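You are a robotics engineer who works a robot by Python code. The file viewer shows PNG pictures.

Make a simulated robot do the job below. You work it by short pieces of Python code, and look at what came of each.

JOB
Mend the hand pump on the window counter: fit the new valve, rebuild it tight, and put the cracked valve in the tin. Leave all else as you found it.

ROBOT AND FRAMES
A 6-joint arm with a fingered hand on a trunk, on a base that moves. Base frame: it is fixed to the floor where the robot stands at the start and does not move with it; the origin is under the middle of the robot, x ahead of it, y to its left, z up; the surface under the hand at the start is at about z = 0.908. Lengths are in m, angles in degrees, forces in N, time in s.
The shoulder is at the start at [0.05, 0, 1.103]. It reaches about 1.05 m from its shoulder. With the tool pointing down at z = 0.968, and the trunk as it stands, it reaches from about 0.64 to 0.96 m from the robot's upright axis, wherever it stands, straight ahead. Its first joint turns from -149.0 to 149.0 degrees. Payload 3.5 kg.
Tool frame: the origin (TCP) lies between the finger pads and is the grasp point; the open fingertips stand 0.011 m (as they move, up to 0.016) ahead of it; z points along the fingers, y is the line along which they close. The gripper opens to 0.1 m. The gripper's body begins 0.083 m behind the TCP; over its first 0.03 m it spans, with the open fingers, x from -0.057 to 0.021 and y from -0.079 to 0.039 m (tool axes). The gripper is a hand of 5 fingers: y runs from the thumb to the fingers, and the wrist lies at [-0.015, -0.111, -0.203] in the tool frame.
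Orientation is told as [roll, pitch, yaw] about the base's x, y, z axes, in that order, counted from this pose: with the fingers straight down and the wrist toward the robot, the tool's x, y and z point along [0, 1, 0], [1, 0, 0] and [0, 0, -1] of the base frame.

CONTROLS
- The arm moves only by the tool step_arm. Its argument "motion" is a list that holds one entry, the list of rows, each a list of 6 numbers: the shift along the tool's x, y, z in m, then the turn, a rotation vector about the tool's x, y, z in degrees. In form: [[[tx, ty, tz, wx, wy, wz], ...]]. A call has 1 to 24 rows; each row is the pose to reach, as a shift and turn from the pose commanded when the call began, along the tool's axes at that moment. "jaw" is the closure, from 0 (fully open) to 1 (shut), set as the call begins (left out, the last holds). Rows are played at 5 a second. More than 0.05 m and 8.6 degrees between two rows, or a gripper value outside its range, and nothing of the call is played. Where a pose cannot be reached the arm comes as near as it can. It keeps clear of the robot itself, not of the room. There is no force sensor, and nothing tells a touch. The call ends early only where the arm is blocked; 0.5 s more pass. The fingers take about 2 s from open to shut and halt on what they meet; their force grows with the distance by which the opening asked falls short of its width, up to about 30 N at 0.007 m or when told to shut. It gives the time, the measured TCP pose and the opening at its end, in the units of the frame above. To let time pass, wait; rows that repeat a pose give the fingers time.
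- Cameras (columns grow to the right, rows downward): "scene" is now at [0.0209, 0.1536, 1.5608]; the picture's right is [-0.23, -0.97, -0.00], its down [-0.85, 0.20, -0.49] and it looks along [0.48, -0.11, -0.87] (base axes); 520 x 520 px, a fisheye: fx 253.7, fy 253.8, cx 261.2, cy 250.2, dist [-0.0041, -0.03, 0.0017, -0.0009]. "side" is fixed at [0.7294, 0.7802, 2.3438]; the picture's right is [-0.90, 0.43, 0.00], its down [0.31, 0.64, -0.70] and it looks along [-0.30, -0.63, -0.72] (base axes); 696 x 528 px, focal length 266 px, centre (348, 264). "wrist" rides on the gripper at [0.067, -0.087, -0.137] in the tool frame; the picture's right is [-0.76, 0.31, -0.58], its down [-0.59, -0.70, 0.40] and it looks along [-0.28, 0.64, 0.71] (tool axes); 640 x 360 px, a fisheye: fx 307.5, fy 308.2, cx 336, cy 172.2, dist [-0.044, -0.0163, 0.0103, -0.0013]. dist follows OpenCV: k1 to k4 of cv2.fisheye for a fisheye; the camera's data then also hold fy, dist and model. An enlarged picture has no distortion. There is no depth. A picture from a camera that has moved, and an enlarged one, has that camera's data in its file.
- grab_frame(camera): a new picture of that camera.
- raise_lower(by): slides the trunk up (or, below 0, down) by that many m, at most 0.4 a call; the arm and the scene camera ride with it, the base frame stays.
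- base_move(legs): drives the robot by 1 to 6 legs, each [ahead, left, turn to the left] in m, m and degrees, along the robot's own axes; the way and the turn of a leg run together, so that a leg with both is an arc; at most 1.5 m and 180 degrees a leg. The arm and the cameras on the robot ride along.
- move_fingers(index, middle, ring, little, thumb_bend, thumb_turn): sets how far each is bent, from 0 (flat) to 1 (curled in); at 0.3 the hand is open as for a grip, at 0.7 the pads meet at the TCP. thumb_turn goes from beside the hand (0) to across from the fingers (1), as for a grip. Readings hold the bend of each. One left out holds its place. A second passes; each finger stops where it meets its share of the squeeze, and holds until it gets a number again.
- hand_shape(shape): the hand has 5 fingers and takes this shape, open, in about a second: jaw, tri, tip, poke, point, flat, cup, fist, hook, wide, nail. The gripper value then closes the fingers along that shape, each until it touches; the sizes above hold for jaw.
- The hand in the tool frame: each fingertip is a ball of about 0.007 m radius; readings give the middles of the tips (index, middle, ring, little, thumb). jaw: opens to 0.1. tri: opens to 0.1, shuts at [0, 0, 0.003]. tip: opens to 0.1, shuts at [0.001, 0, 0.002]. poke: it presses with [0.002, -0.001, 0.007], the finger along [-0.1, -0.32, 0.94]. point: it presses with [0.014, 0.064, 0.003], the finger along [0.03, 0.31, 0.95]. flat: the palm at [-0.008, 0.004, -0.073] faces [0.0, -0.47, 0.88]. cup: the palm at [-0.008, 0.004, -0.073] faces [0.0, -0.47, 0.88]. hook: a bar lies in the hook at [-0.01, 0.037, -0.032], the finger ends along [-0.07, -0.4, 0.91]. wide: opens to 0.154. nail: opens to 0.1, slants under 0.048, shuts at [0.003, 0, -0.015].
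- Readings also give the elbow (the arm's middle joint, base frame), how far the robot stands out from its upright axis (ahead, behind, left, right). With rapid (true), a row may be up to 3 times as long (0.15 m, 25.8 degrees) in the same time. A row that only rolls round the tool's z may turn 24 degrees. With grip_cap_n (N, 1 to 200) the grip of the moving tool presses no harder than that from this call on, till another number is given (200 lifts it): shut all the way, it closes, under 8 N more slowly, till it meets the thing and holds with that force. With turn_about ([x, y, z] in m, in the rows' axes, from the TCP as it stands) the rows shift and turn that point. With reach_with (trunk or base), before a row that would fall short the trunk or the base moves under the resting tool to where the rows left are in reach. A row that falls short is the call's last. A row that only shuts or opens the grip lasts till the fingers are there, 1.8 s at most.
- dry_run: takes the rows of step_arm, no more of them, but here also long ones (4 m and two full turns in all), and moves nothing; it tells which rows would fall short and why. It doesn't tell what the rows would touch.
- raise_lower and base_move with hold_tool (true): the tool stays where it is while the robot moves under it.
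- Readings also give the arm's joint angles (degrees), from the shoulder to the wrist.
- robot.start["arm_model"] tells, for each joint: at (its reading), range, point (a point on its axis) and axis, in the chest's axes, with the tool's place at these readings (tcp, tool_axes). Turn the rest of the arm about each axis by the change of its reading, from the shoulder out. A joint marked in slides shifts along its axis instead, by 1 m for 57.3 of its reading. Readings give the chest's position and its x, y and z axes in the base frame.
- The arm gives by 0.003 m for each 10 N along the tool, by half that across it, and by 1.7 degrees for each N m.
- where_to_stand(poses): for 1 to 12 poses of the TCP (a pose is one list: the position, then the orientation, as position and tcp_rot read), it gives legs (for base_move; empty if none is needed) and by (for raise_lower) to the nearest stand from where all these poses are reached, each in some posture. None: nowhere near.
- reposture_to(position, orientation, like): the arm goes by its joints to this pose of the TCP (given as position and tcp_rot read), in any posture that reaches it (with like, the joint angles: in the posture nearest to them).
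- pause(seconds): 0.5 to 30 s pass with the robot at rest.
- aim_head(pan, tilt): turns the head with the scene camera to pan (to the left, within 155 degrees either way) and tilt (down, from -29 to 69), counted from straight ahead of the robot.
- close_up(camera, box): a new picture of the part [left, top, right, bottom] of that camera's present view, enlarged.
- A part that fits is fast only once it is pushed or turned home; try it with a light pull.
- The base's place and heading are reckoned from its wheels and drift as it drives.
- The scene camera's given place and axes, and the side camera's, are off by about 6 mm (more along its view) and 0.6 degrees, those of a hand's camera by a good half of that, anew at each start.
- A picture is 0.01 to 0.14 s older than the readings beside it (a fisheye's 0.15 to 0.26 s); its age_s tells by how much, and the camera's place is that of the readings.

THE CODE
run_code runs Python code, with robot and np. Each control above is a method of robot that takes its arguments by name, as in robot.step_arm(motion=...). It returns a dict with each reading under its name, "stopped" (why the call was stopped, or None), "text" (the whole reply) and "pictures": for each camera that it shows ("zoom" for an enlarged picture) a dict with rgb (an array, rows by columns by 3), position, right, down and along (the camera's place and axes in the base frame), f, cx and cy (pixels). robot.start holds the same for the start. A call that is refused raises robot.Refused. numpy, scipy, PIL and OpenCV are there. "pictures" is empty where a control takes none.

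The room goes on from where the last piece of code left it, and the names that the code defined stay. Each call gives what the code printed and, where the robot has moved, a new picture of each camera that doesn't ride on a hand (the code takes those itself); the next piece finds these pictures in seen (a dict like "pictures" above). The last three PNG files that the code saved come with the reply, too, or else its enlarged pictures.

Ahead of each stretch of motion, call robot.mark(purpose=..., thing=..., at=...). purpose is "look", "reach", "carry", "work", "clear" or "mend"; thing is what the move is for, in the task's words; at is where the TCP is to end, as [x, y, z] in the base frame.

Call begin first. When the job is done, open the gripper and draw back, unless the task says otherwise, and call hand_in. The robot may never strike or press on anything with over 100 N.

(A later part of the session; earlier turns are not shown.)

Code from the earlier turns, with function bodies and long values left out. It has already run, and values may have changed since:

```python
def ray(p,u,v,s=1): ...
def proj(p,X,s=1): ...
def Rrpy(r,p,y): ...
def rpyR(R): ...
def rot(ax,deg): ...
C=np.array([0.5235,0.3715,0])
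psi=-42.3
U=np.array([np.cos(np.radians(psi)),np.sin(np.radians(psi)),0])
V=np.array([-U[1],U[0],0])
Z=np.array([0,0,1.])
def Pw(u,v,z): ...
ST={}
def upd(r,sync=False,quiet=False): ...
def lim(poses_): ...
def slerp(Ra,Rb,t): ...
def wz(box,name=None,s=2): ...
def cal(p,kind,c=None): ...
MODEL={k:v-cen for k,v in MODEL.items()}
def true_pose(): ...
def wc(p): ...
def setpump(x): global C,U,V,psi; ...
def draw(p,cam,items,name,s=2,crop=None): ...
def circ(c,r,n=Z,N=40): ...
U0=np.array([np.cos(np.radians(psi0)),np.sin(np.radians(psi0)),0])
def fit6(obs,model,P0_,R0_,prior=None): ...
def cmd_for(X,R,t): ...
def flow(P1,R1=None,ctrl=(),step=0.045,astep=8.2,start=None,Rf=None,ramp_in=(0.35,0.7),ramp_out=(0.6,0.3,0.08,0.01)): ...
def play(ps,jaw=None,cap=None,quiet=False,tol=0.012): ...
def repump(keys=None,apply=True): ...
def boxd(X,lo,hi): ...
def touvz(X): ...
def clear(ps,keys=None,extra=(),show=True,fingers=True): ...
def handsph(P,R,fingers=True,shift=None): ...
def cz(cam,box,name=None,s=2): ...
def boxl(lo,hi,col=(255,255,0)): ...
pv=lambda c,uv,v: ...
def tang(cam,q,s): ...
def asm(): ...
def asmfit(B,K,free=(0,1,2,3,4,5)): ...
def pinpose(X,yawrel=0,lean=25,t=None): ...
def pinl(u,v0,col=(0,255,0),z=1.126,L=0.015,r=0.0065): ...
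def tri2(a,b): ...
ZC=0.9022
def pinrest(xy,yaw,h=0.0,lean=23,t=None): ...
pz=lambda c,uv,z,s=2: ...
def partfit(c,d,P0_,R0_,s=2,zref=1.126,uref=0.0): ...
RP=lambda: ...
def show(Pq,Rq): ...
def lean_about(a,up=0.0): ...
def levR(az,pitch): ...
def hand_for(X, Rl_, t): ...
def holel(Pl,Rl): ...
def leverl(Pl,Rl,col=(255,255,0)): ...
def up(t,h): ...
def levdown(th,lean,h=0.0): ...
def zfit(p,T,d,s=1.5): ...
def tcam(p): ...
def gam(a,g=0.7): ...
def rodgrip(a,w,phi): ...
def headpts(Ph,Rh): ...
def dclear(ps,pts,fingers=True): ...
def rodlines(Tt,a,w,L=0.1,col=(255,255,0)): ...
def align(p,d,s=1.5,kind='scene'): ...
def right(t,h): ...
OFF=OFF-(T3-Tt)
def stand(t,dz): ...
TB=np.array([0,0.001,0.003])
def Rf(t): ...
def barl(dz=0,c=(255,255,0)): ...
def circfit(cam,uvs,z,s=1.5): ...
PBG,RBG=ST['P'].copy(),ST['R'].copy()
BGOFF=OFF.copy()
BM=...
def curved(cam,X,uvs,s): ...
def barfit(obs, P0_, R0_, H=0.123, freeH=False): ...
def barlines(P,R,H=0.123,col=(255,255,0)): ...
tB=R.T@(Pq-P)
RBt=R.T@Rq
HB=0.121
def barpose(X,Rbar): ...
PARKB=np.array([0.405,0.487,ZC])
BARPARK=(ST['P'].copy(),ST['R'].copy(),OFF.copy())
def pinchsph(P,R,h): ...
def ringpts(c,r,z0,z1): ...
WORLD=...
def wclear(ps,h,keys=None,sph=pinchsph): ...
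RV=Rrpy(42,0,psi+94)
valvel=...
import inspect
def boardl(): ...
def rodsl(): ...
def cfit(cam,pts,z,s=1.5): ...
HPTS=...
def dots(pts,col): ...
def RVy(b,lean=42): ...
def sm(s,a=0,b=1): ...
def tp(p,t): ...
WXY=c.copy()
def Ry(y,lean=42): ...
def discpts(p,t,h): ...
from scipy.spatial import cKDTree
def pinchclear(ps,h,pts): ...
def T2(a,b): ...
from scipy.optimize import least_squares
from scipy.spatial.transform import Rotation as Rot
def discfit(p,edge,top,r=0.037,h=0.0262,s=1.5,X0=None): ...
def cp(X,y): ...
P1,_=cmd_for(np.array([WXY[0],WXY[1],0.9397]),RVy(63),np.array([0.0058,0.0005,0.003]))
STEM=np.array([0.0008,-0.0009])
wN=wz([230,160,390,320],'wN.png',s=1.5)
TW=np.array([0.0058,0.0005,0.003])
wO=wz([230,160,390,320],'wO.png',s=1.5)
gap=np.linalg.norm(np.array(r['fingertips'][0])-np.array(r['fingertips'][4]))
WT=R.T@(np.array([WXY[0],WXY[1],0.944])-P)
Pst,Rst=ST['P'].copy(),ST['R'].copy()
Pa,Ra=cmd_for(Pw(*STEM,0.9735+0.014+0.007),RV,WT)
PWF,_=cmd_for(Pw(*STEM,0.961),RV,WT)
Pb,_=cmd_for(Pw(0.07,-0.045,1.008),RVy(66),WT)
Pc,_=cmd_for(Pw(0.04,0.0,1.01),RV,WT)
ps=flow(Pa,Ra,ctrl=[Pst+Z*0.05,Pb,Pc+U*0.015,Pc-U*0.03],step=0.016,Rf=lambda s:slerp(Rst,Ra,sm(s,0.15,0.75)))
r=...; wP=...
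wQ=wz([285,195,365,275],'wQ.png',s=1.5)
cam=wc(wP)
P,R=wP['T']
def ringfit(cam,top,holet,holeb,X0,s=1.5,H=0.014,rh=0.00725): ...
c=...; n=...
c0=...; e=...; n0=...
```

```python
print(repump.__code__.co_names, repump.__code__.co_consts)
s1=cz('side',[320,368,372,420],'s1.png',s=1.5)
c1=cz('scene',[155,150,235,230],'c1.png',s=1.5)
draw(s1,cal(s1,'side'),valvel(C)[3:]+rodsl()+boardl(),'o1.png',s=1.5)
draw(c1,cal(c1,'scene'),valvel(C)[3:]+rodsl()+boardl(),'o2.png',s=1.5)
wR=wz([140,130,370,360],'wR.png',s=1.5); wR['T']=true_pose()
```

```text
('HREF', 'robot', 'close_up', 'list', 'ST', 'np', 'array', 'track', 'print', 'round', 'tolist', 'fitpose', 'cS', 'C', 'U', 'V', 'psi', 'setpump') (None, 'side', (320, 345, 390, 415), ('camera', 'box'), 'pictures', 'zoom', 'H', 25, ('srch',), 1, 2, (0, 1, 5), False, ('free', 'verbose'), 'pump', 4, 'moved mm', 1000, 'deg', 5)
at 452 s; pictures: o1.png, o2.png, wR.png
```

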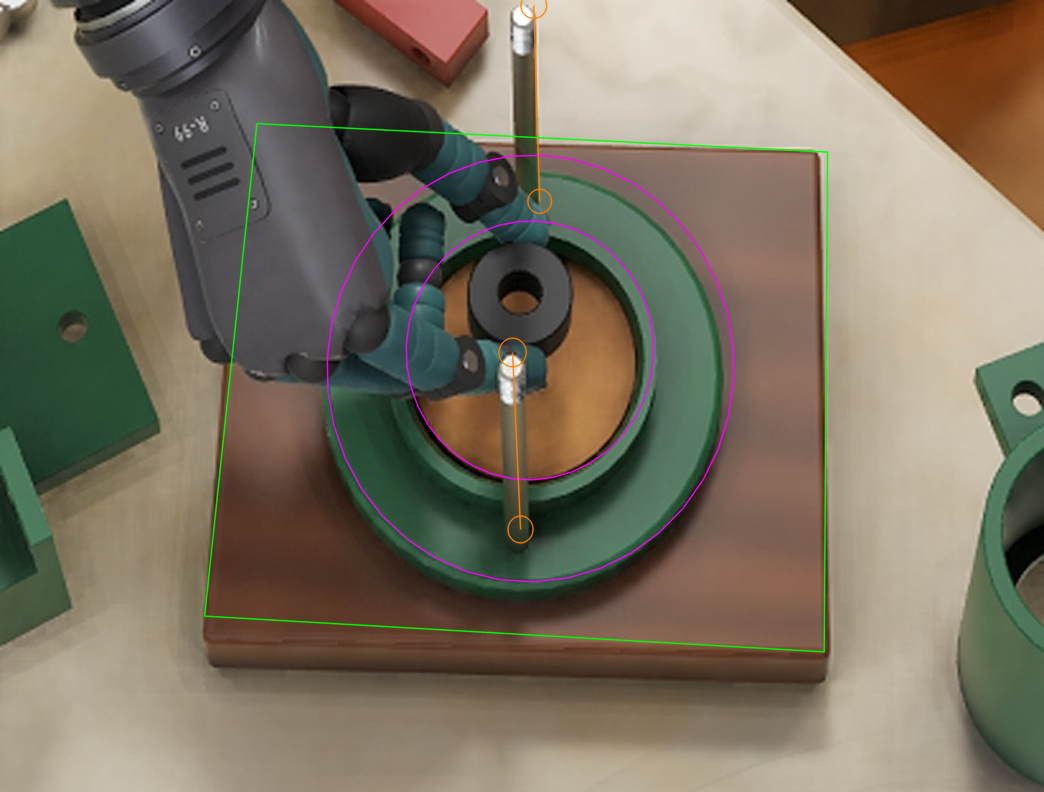

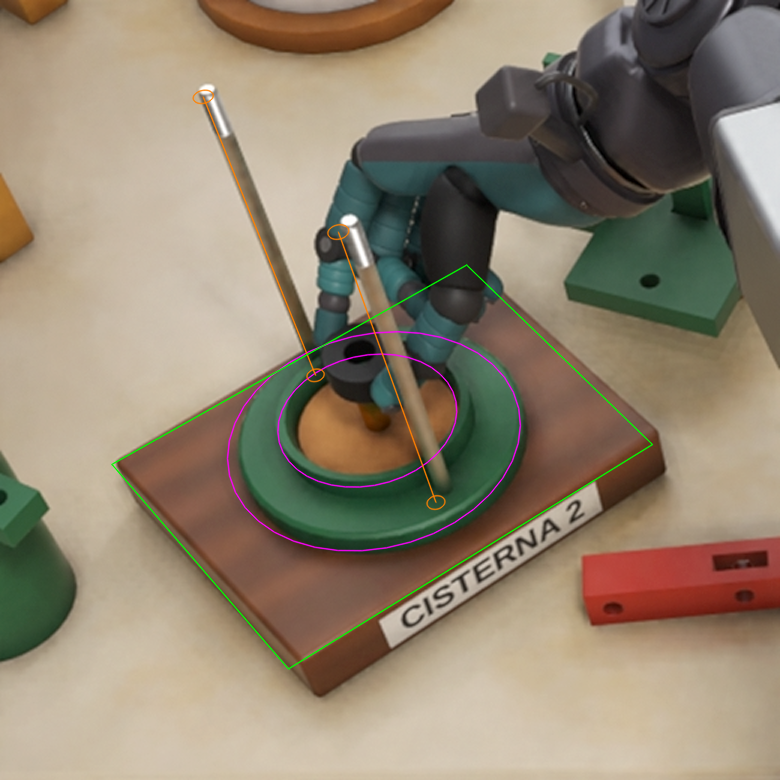

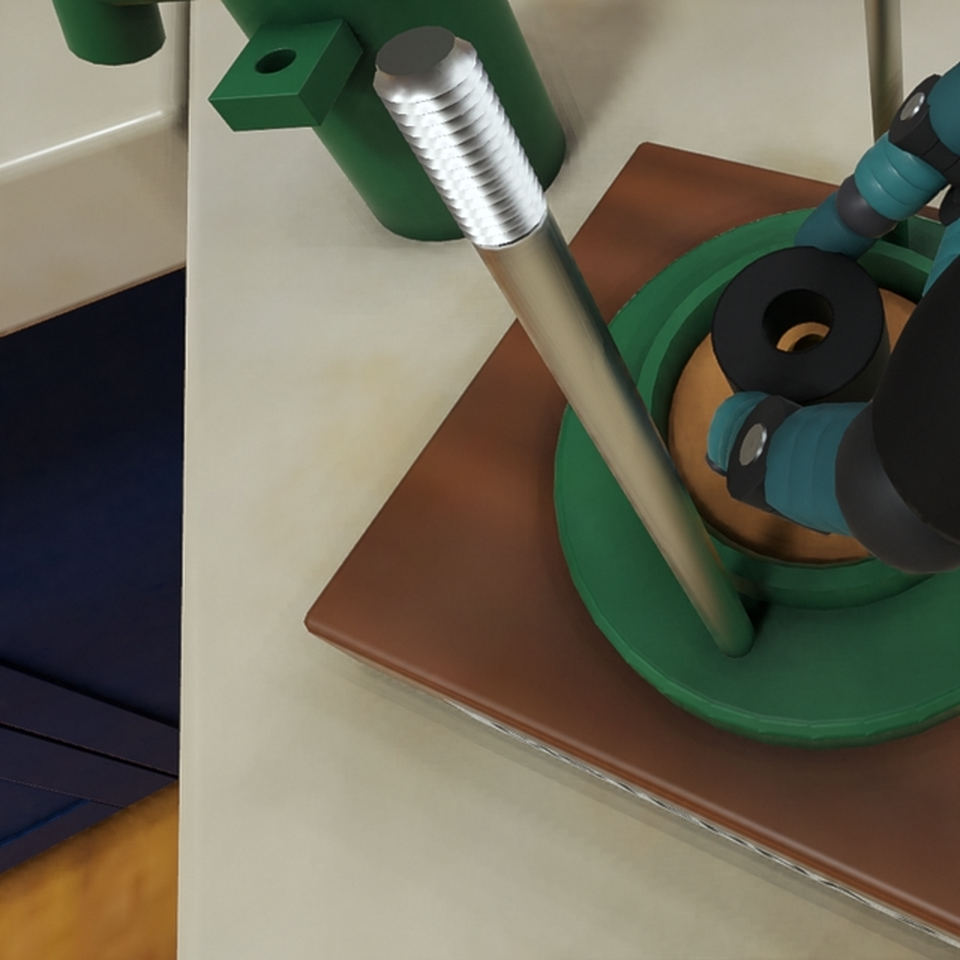

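```python
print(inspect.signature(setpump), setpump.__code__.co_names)
print('orig psi',np.degrees(np.arctan2(U0[1],U0[0])))
def pumpfit(obs,x0=None):
    def f(x):
        Rr=rot(Z,x[2]); res=[]
        for cam,d,s,w in obs:
            for k,uv in d.items():
                m=MODEL[k]; X=np.array([x[0],x[1],0])+Rr@np.array([m[0],m[1],0])+Z*m[2]
                res+=list((proj(cam,X,s)[0]-uv)*w)
        return res
    so=least_squares(f,[C[0],C[1],psi] if x0 is None else x0)
    return so.x,np.round(so.fun,1)
dS={'base_hf':(205,637),'base_pf':(828,657),'base_pn':(819,152),'rodn':(522,14),'rodf':(511,364),'rodf_foot':(516,540)}
dC={'base_pf':(116,462),'base_pn':(296,667),'base_hn':(660,431),'rodn':(350,219),'rodf':(206,89),'rodn_foot':(443,486)}
dW={'base_pf':(643,143),'base_pn':(307,622),'rodn':(416,53),'rodn_foot':(733,636)}
for ob in ([(cal(s1,'side'),dS,1.5,1)],[(cal(c1,'scene'),dC,1.5,1)],[(wc(wR),dW,1.5,1)]):
    print(pumpfit(ob))
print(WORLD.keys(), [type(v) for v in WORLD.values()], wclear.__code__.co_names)
```

```text
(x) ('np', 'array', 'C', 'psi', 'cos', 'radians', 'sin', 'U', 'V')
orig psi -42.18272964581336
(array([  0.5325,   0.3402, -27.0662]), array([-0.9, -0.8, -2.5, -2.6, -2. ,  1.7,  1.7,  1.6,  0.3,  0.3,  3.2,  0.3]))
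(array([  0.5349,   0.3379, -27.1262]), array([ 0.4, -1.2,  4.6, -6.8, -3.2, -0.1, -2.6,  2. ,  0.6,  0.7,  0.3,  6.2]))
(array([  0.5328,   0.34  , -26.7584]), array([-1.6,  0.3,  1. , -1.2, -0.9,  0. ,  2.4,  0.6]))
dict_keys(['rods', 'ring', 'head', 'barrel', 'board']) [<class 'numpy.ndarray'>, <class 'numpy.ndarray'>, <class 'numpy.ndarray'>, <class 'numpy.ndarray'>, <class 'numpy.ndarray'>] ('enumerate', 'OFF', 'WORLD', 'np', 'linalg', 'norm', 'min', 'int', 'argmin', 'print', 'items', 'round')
at 452 s; pictures: none, as the robot has not moved
```

```python
Cold,psiold=C.copy(),psi
def movew(Cold,psiold):
    Rr=rot(Z,psi-psiold)
    for k in ('rods','ring','board'):
        WORLD[k]=(WORLD[k]-Cold)@Rr.T+C
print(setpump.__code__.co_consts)
setpump([0.5327,0.3401,0,0,0,-26.9]); print(C,psi,U,V)
movew(Cold,psiold)
rodpts=np.array([Pw(0,s_*0.0516,z) for s_ in(-1,1) for z in np.arange(0.94,1.099,0.003)]); kR=cKDTree(rodpts)
cam=wc(wP)
cv,rv=cfit(cam,[(327,590),(335,530),(360,455),(400,402),(712,318),(772,345),(345,650),(420,755),(500,797),(590,812),(680,803)],0.947); print('disc',touvz(cv),rv)
cq=wc(wQ)
cs_,rs=cfit(cq,[(412,520),(425,488),(455,467),(490,463),(525,478)],0.9732); print('stem top',touvz(cs_),rs)
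c,n,e=ringfit(cq,[(92,455),(120,330),(200,222),(300,152),(420,120),(690,200),(750,295),(770,390),(752,500),(700,595),(620,668),(520,715),(110,555),(170,655)],[(292,420),(315,345),(375,297),(445,285),(520,305),(562,360),(565,420),(535,480),(470,525),(410,535),(340,510),(303,470)],[(349,512),(372,465),(420,428),(480,415),(545,432)],c)
print('weight top',touvz(c),'bottom',touvz(c-n*0.014),n@U,n@V,e)
s1=cz('side',[332,378,358,404],'s1.png',s=1.5)
draw(s1,cal(s1,'side'),valvel(C)[3:]+rodsl()+[(circ(c,0.017,n=n),(255,255,0)),(circ(c-n*0.014,0.00725,n=n),(255,255,0))],'o1.png',s=1.5)
draw(wP,cam,valvel(C)[3:]+rodsl()+boardl()+[(circ(cv+Z*0.0262,0.004),(255,0,0)),(circ(cv,0.037),(0,255,255)),(circ(c,0.017,n=n),(255,255,0)),(circ(c-n*0.014,0.00725,n=n),(255,255,0))],'o2.png',s=1.5)
```

```text
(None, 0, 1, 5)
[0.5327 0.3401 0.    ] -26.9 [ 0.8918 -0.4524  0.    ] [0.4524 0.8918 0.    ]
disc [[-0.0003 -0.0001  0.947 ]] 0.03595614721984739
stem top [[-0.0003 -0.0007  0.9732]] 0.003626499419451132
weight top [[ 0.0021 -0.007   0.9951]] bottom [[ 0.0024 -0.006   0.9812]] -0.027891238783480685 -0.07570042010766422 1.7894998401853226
at 452 s; pictures: s1.png, o1.png, o2.png
```

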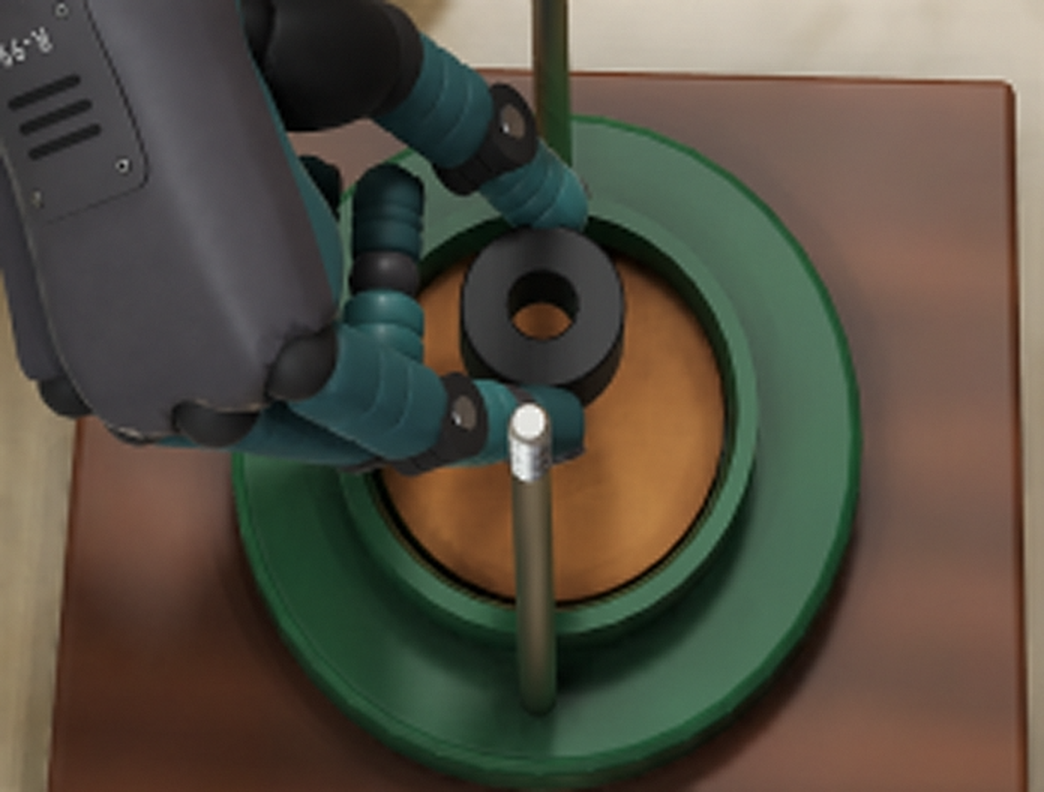

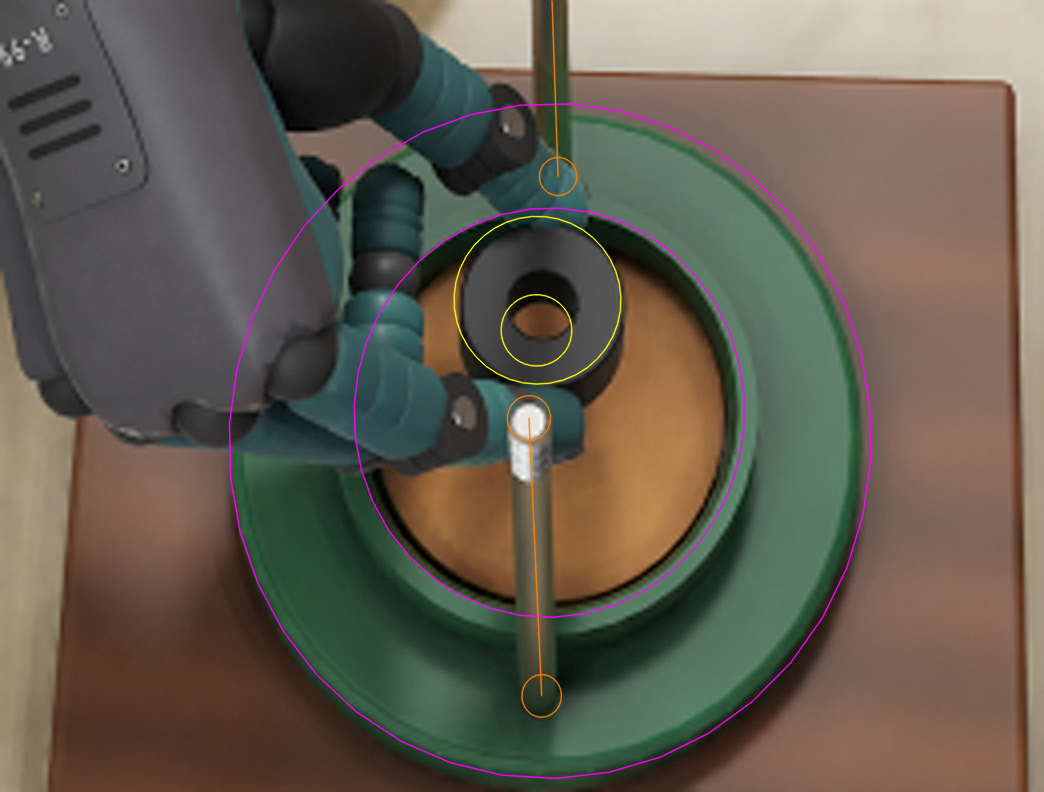

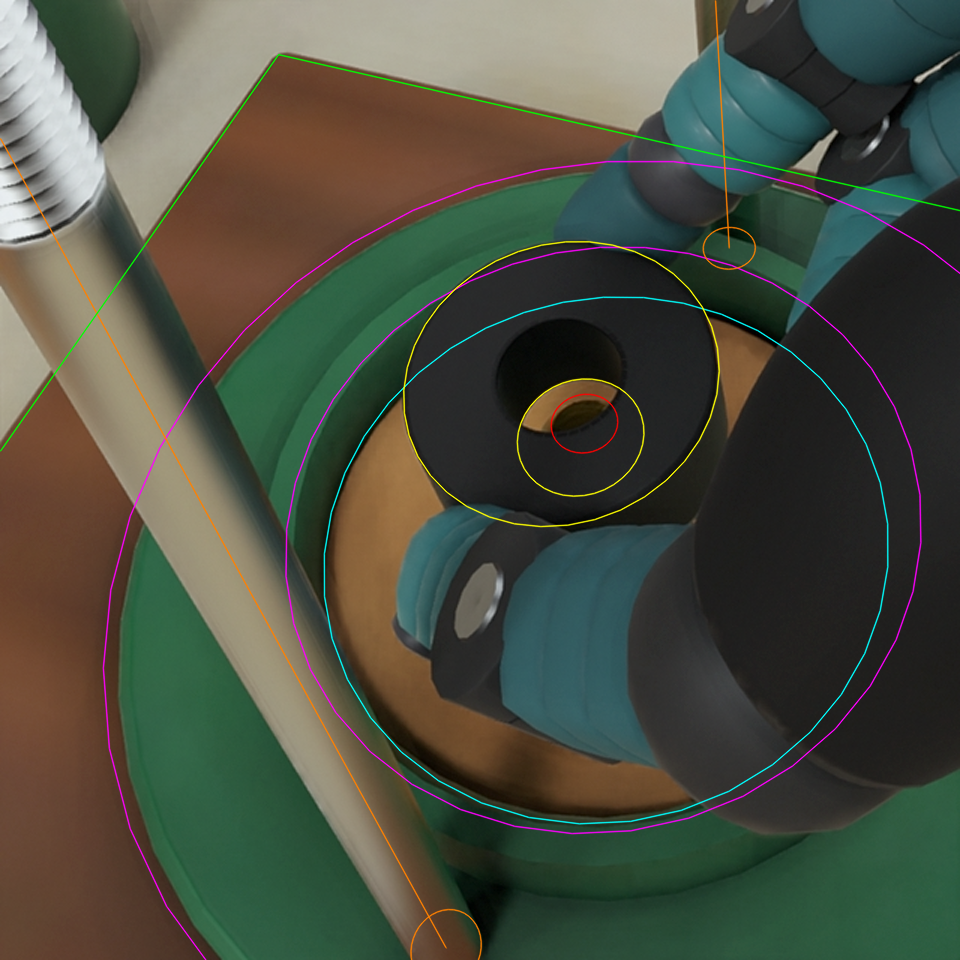

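```python
P,R=true_pose()
cW=c+U*(-0.0009)+V*0.001-Z*0.0015
WT=R.T@(cW-P); nW=n/np.linalg.norm(n)
ax=np.cross(nW,Z); Rfix=Rot.from_rotvec(ax/np.linalg.norm(ax)*np.arcsin(np.linalg.norm(ax))*0.9).as_matrix()
Rw=Rfix@R
STEM=np.array([-0.0002,-0.0005])
Pa,Ra=cmd_for(Pw(*STEM,0.9905),Rw,WT)
Pe,_=cmd_for(Pw(*STEM,0.9612),Rw,WT)
ps=flow(Pa,Ra,step=0.004,astep=2.5,ramp_out=(0.6,0.2))
ps+=flow(Pe,Ra,step=0.006,start=ps[-1])
print(len(ps),wclear(ps,0.022,keys=['rods','ring']))
r=play(ps)
print(r['bend'],r['fingertips'][::4])
wP2=wz([230,160,390,320],'wP2.png',s=1.5); wP2['T']=true_pose()
s1=cz('side',[332,378,358,404],'s1.png',s=1.5)
```

```text
{'rods': (8, 0, 21), 'ring': (3, 12, 27)}
13 {'rods': (np.float64(0.008408109830674679), 0, 21), 'ring': (np.float64(0.0033448784895485553), 12, 27)}
t 454.9 stop None pos [0.5369 0.3383 0.9554] rpy [43.3, 3.9, 65.6] gap 0.0279 err mm [0.5 0.7 0.4] deg [ 0.   -0.11  0.07] q [ -7.3  81.1   0.   13.6  52.1 -67.2 -22.4] chest z 1.2091
[0.61, 0.92, 0.94, 0.97, 0.58, 0.97] [[0.0049, 0.0204, 0.0032], [0.0062, -0.0232, 0.0028]]
at 455 s; pictures: scene, side, wP2.png, s1.png
```

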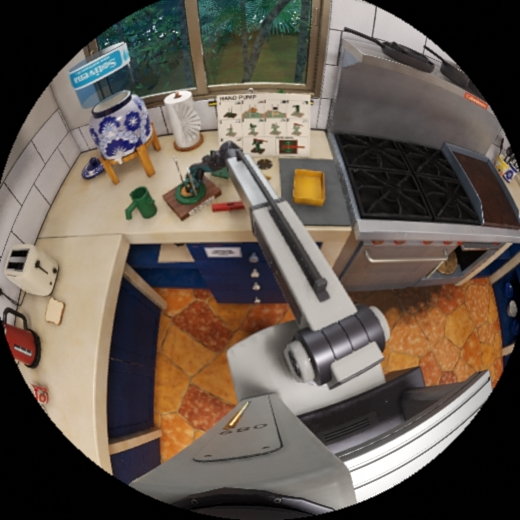

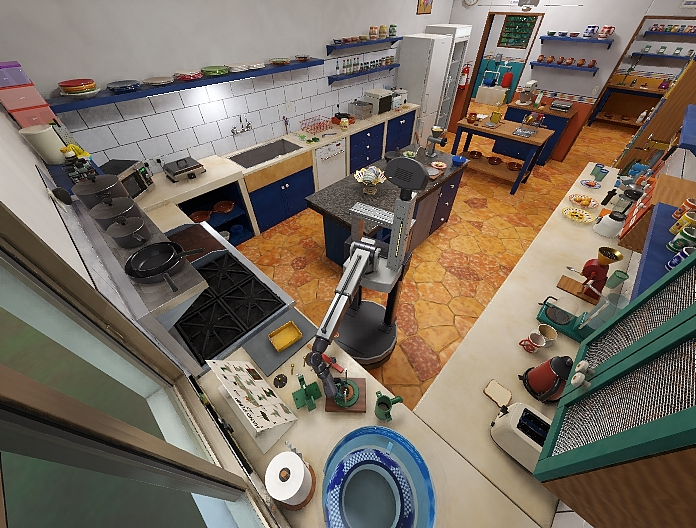

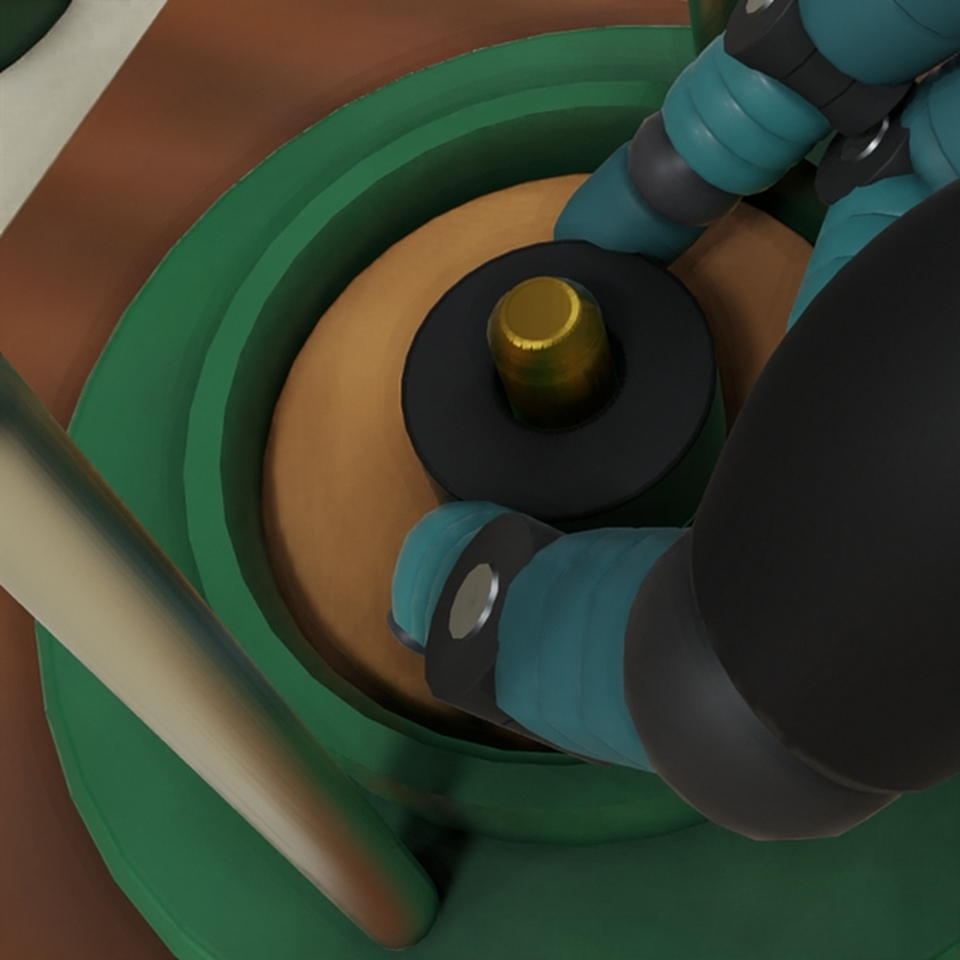

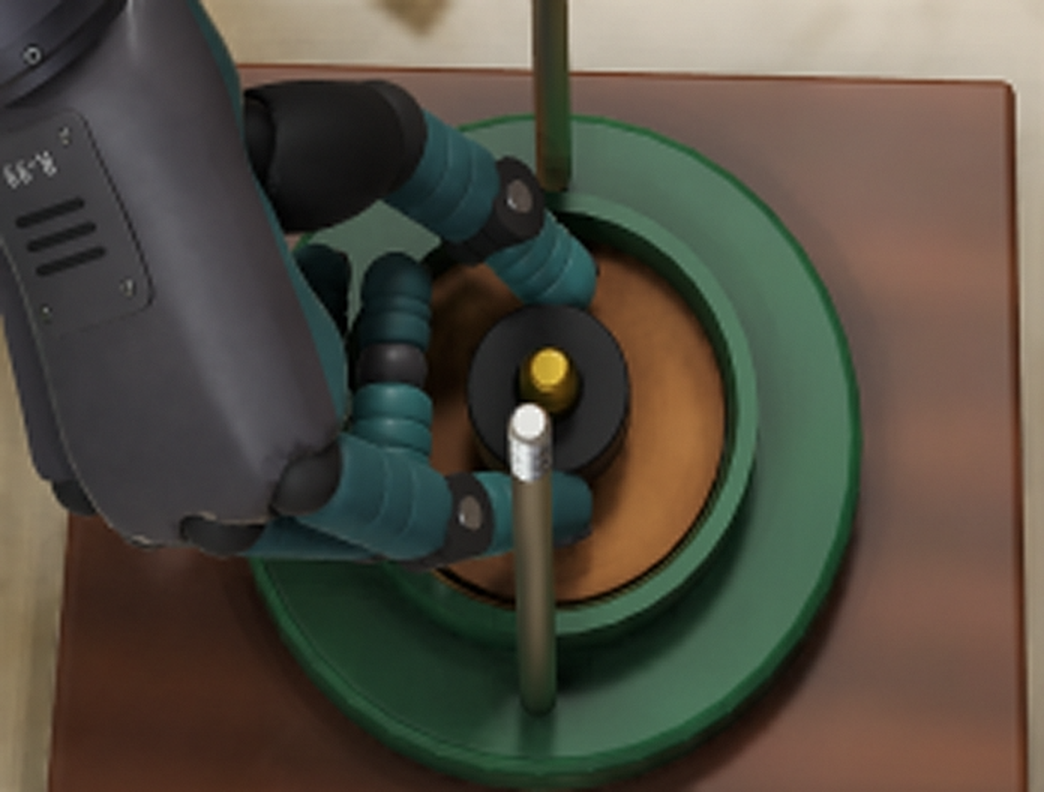

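```python
robot.mark(purpose='clear',thing='valve weight',at=[float(x) for x in ST['P']+Z*0.15])
r=robot.move_fingers(index=0.535,thumb_bend=0.54); upd(r)
print(r['bend'],r['fingertips'][::4])
wP3=wz([230,160,390,320],'wP3.png',s=1.5); wP3['T']=true_pose()
print(BARPARK[0],rpyR(BARPARK[1]),BARPARK[2:] )
print(PBG,rpyR(RBG),BGOFF,TB,tB,RBt,HB,PARKB)
print(BM)
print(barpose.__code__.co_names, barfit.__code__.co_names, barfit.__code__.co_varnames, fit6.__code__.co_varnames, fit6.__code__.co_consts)
s1=cz('side',[365,380,415,430],'s1.png',s=1.5)
c1=cz('scene',[115,175,170,230],'c1.png',s=1.5)
```

```text
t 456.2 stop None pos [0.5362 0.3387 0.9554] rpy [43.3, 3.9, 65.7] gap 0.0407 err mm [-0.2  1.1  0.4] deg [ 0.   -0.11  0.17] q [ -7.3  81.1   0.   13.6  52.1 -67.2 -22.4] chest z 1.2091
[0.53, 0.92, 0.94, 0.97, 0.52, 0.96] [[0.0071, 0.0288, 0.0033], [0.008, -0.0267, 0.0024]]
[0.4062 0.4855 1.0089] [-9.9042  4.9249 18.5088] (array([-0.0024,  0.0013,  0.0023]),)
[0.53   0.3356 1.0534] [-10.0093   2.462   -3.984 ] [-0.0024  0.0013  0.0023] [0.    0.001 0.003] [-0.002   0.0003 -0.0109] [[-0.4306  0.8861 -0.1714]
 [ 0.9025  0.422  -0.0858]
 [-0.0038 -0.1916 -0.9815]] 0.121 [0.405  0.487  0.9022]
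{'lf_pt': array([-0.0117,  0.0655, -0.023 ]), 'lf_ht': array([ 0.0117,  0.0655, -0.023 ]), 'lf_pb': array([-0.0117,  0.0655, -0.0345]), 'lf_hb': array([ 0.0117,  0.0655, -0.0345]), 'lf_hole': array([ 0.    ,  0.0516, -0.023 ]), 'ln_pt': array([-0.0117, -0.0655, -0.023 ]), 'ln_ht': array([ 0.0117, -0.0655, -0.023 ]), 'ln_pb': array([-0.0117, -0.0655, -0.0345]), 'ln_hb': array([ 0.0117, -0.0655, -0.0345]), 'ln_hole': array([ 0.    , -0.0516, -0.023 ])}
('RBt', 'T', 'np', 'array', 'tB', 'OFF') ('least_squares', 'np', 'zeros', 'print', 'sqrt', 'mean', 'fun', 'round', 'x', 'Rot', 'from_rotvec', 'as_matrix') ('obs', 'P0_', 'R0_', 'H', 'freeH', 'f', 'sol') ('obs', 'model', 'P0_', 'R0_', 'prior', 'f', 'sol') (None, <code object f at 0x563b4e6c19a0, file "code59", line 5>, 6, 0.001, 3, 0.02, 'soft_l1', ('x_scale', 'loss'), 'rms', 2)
at 456 s; pictures: scene, side, wP3.png, s1.png, c1.png
```

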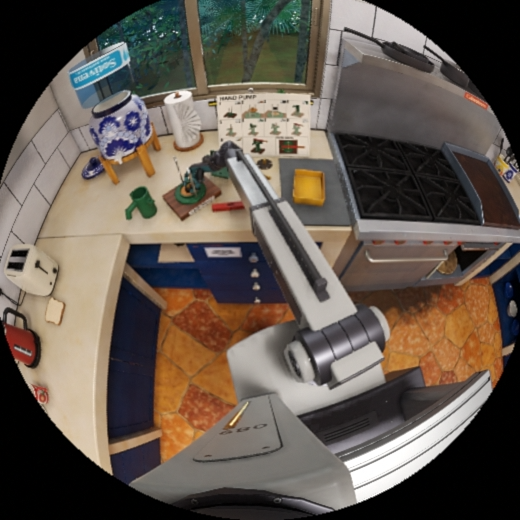

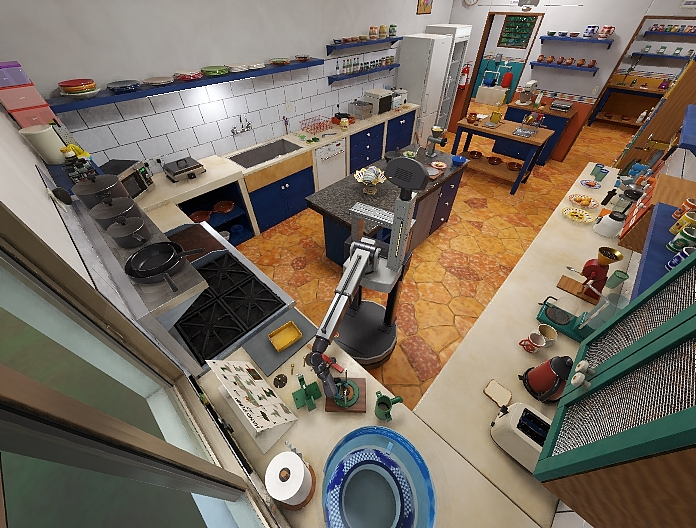

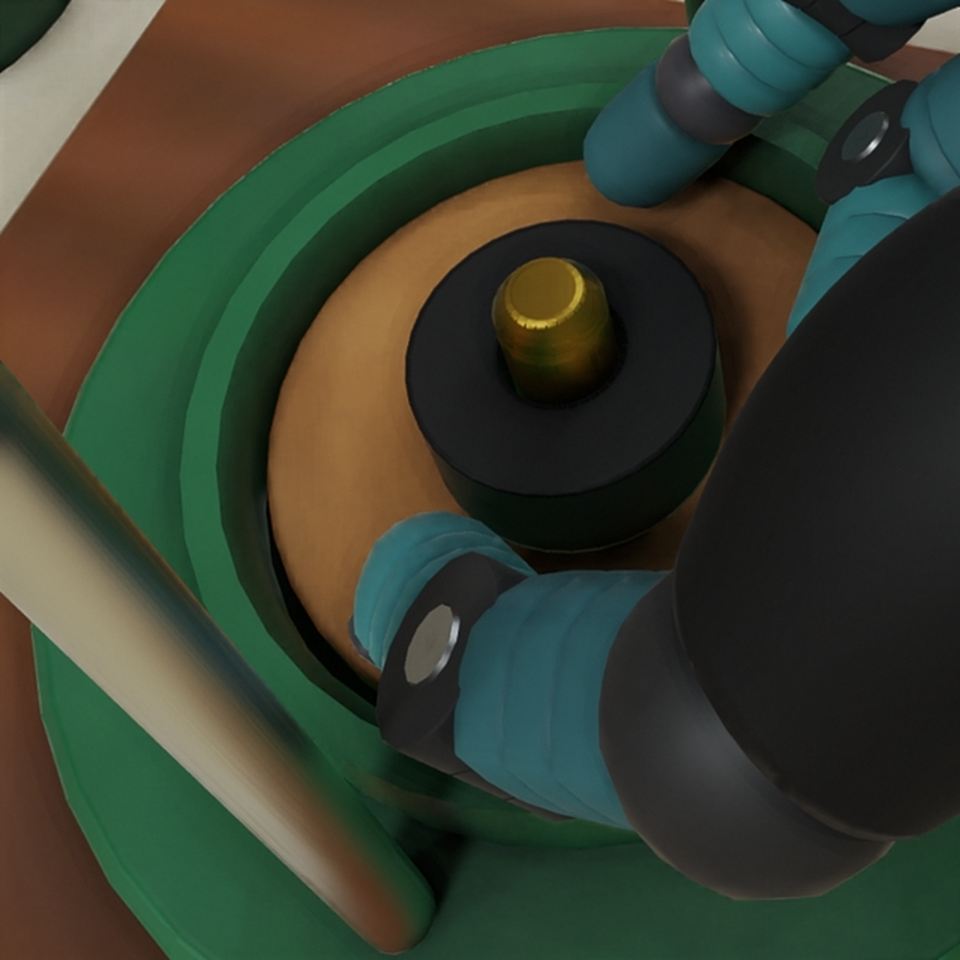

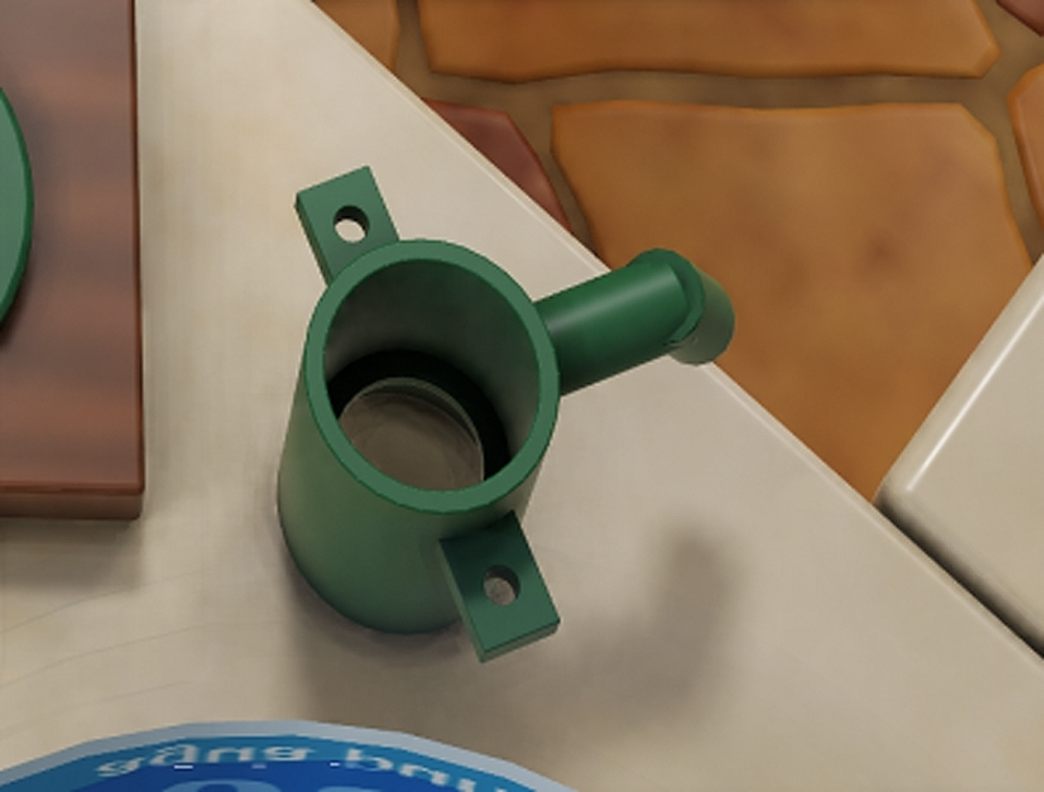

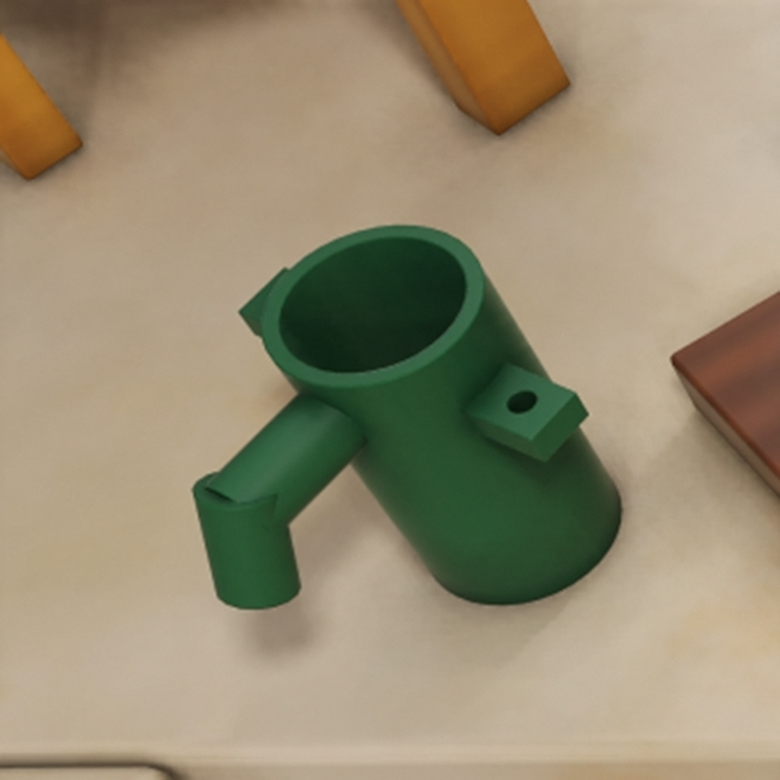

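```python
cs=cal(s1,'side'); cc=cal(c1,'scene')
obs=[(cs,{'ln_ht':(296,192),'ln_pt':(369,166),'ln_hole':(351,222),'lf_hole':(501,583),'lf_ht':(480,650),'lf_pt':(559,620)},1.5),
     (cc,{'ln_hole':(522,402),'ln_pt':(530,441),'ln_ht':(576,393),'ln_pb':(543,461),'ln_hb':(588,414)},1.5)]
def fitobj(obs,model,P0,R0,free=(0,1,2,3,4,5),w=None):
    free=list(free)
    def pose(x):
        y=np.zeros(6); y[free]=x
        return P0+y[:3],Rot.from_rotvec(y[3:]).as_matrix()@R0
    def f(x):
        P_,R_=pose(x); res=[]
        for cam,d,s in obs:
            for k,uv in d.items(): res+=list(proj(cam,P_+R_@model[k],s)[0]-np.array(uv))
        return res
    so=least_squares(f,np.zeros(len(free)),x_scale=0.001,loss='soft_l1',f_scale=2)
    print('rms',np.sqrt(np.mean(so.fun**2)).round(2),'max',np.abs(so.fun).max().round(1))
    return pose(so.x)
Pb0=np.array([0.405,0.487,ZC+0.121])
for ob in (obs[:1],obs[1:],obs):
    Pq,Rq=fitobj(ob,BM,Pb0,rot(Z,-6.5),free=(0,1,5)); print(Pq,np.degrees(np.arctan2(Rq[1,0],Rq[0,0])))
PBAR,YBAR=Pq,np.degrees(np.arctan2(Rq[1,0],Rq[0,0]))
Rg=Rrpy(0,0,YBAR+25)@rot([0,1,0],-10)@rot([1,0,0],2.5); print(rpyR(Rg))
OFFV=OFF.copy()
Pg=cmd_for(PBAR-Z*0.0158,Rg,TB)[0]+OFF-BGOFF; Rg=cmd_for(PBAR,Rg,TB)[1]; print(Pg)
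Pst,Rst=ST['P'].copy(),ST['R'].copy()
Rmid=slerp(Rst,Rg,0.3)
psa=flow(np.array([0.535,0.345,1.135]),Rmid,ctrl=[Pst+Z*0.05+U*0.008,Pst+Z*0.12+U*0.02],step=0.03,Rf=lambda s:slerp(Rst,Rmid,max(0,(s-0.45)/0.55)**1.5),ramp_out=(0.7,))
psb=flow(Pg+Z*0.045,Rg,ctrl=[np.array([0.50,0.38,1.165]),Pg+Z*0.15],step=0.035,start=psa[-1],ramp_in=(0.6,),Rf=lambda s:slerp(Rmid,Rg,min(1,s/0.8)))
print(len(psa),len(psb))
print(pinchclear(psa,0.028,rodpts)); print(dclear(psb,rodpts)); print(lim(psa+psb)); clear(psb)
```

```text
rms 1.3 max 3.0
[0.4064 0.4849 1.0232] -5.943448648685886
rms 0.82 max 1.3
[0.4082 0.4807 1.0232] -6.982072716330707
rms 4.84 max 10.7
[0.4066 0.4844 1.0232] -5.903586210523807
[-10.0093   2.462   18.662 ]
[0.408  0.4833 1.0081]
8 11
[(12, 16), (14, 16), (16, 16), (17, 15), (16, 15), (14, 15), (17, 15), (30, 15)]
[(49, 14), (62, 14), (81, 14), (95, 11), (111, 12), (125, 12), (130, 12), (129, 12), (128, 12), (128, 12), (128, 12)]
([], array([-40.5,  81.9,   0. ,  12.1, -33.8, -83.5, -21.7]), array([ -6.5, 102.4,   0. ,  17.7,  51.9, -67.9,  54.4]))
{'rodf': (46, 0, 14)}
at 456 s; pictures: none, as the robot has not moved
```

```python
r=play(psa)
robot.mark(purpose='reach',thing='pump barrel',at=[float(x) for x in Pg])
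r=play(psb,jaw=0.05,cap=200)
OFF=BGOFF.copy()
print(r.get('shape'),r['bend'],r['fingertips'])
wS=wz([170,120,410,360],'wS.png',s=1.5); wS['T']=true_pose()
draw(wS,wc(wS),barlines(PBAR,rot(Z,YBAR),H=0.121),'o2.png',s=1.5)
s1=cz('side',[332,378,358,404],'s1.png',s=1.5)
```

```text
t 458.3 stop None pos [0.5325 0.345  1.1357] rpy [27.7, 8.2, 51.8] gap 0.0423 err mm [-2.5  0.   0.7] deg [0.11 0.12 0.13] q [-12.7  99.4   0.   12.1  25.7 -70.8   4.4] chest z 1.2091
t 460.6 stop None pos [0.4077 0.485  1.0534] rpy [-10.1, 2.3, 19.0] gap 0.0959 err mm [-0.3  1.7  0.3] deg [-0.03 -0.18  0.34] q [-40.5  93.7   0.   17.7 -33.8 -81.5  54.2] chest z 1.2096
tri [0.32, 0.32, 0.93, 0.96, 0.31, 0.98] [[0.0092, 0.0531, 0.0004], [-0.0088, 0.0542, 0.0042], [-0.024, -0.0175, -0.0402], [-0.033, -0.0157, -0.049], [-0.0002, -0.0541, 0.0031]]
at 461 s; pictures: scene, side, wS.png, o2.png, s1.png
```

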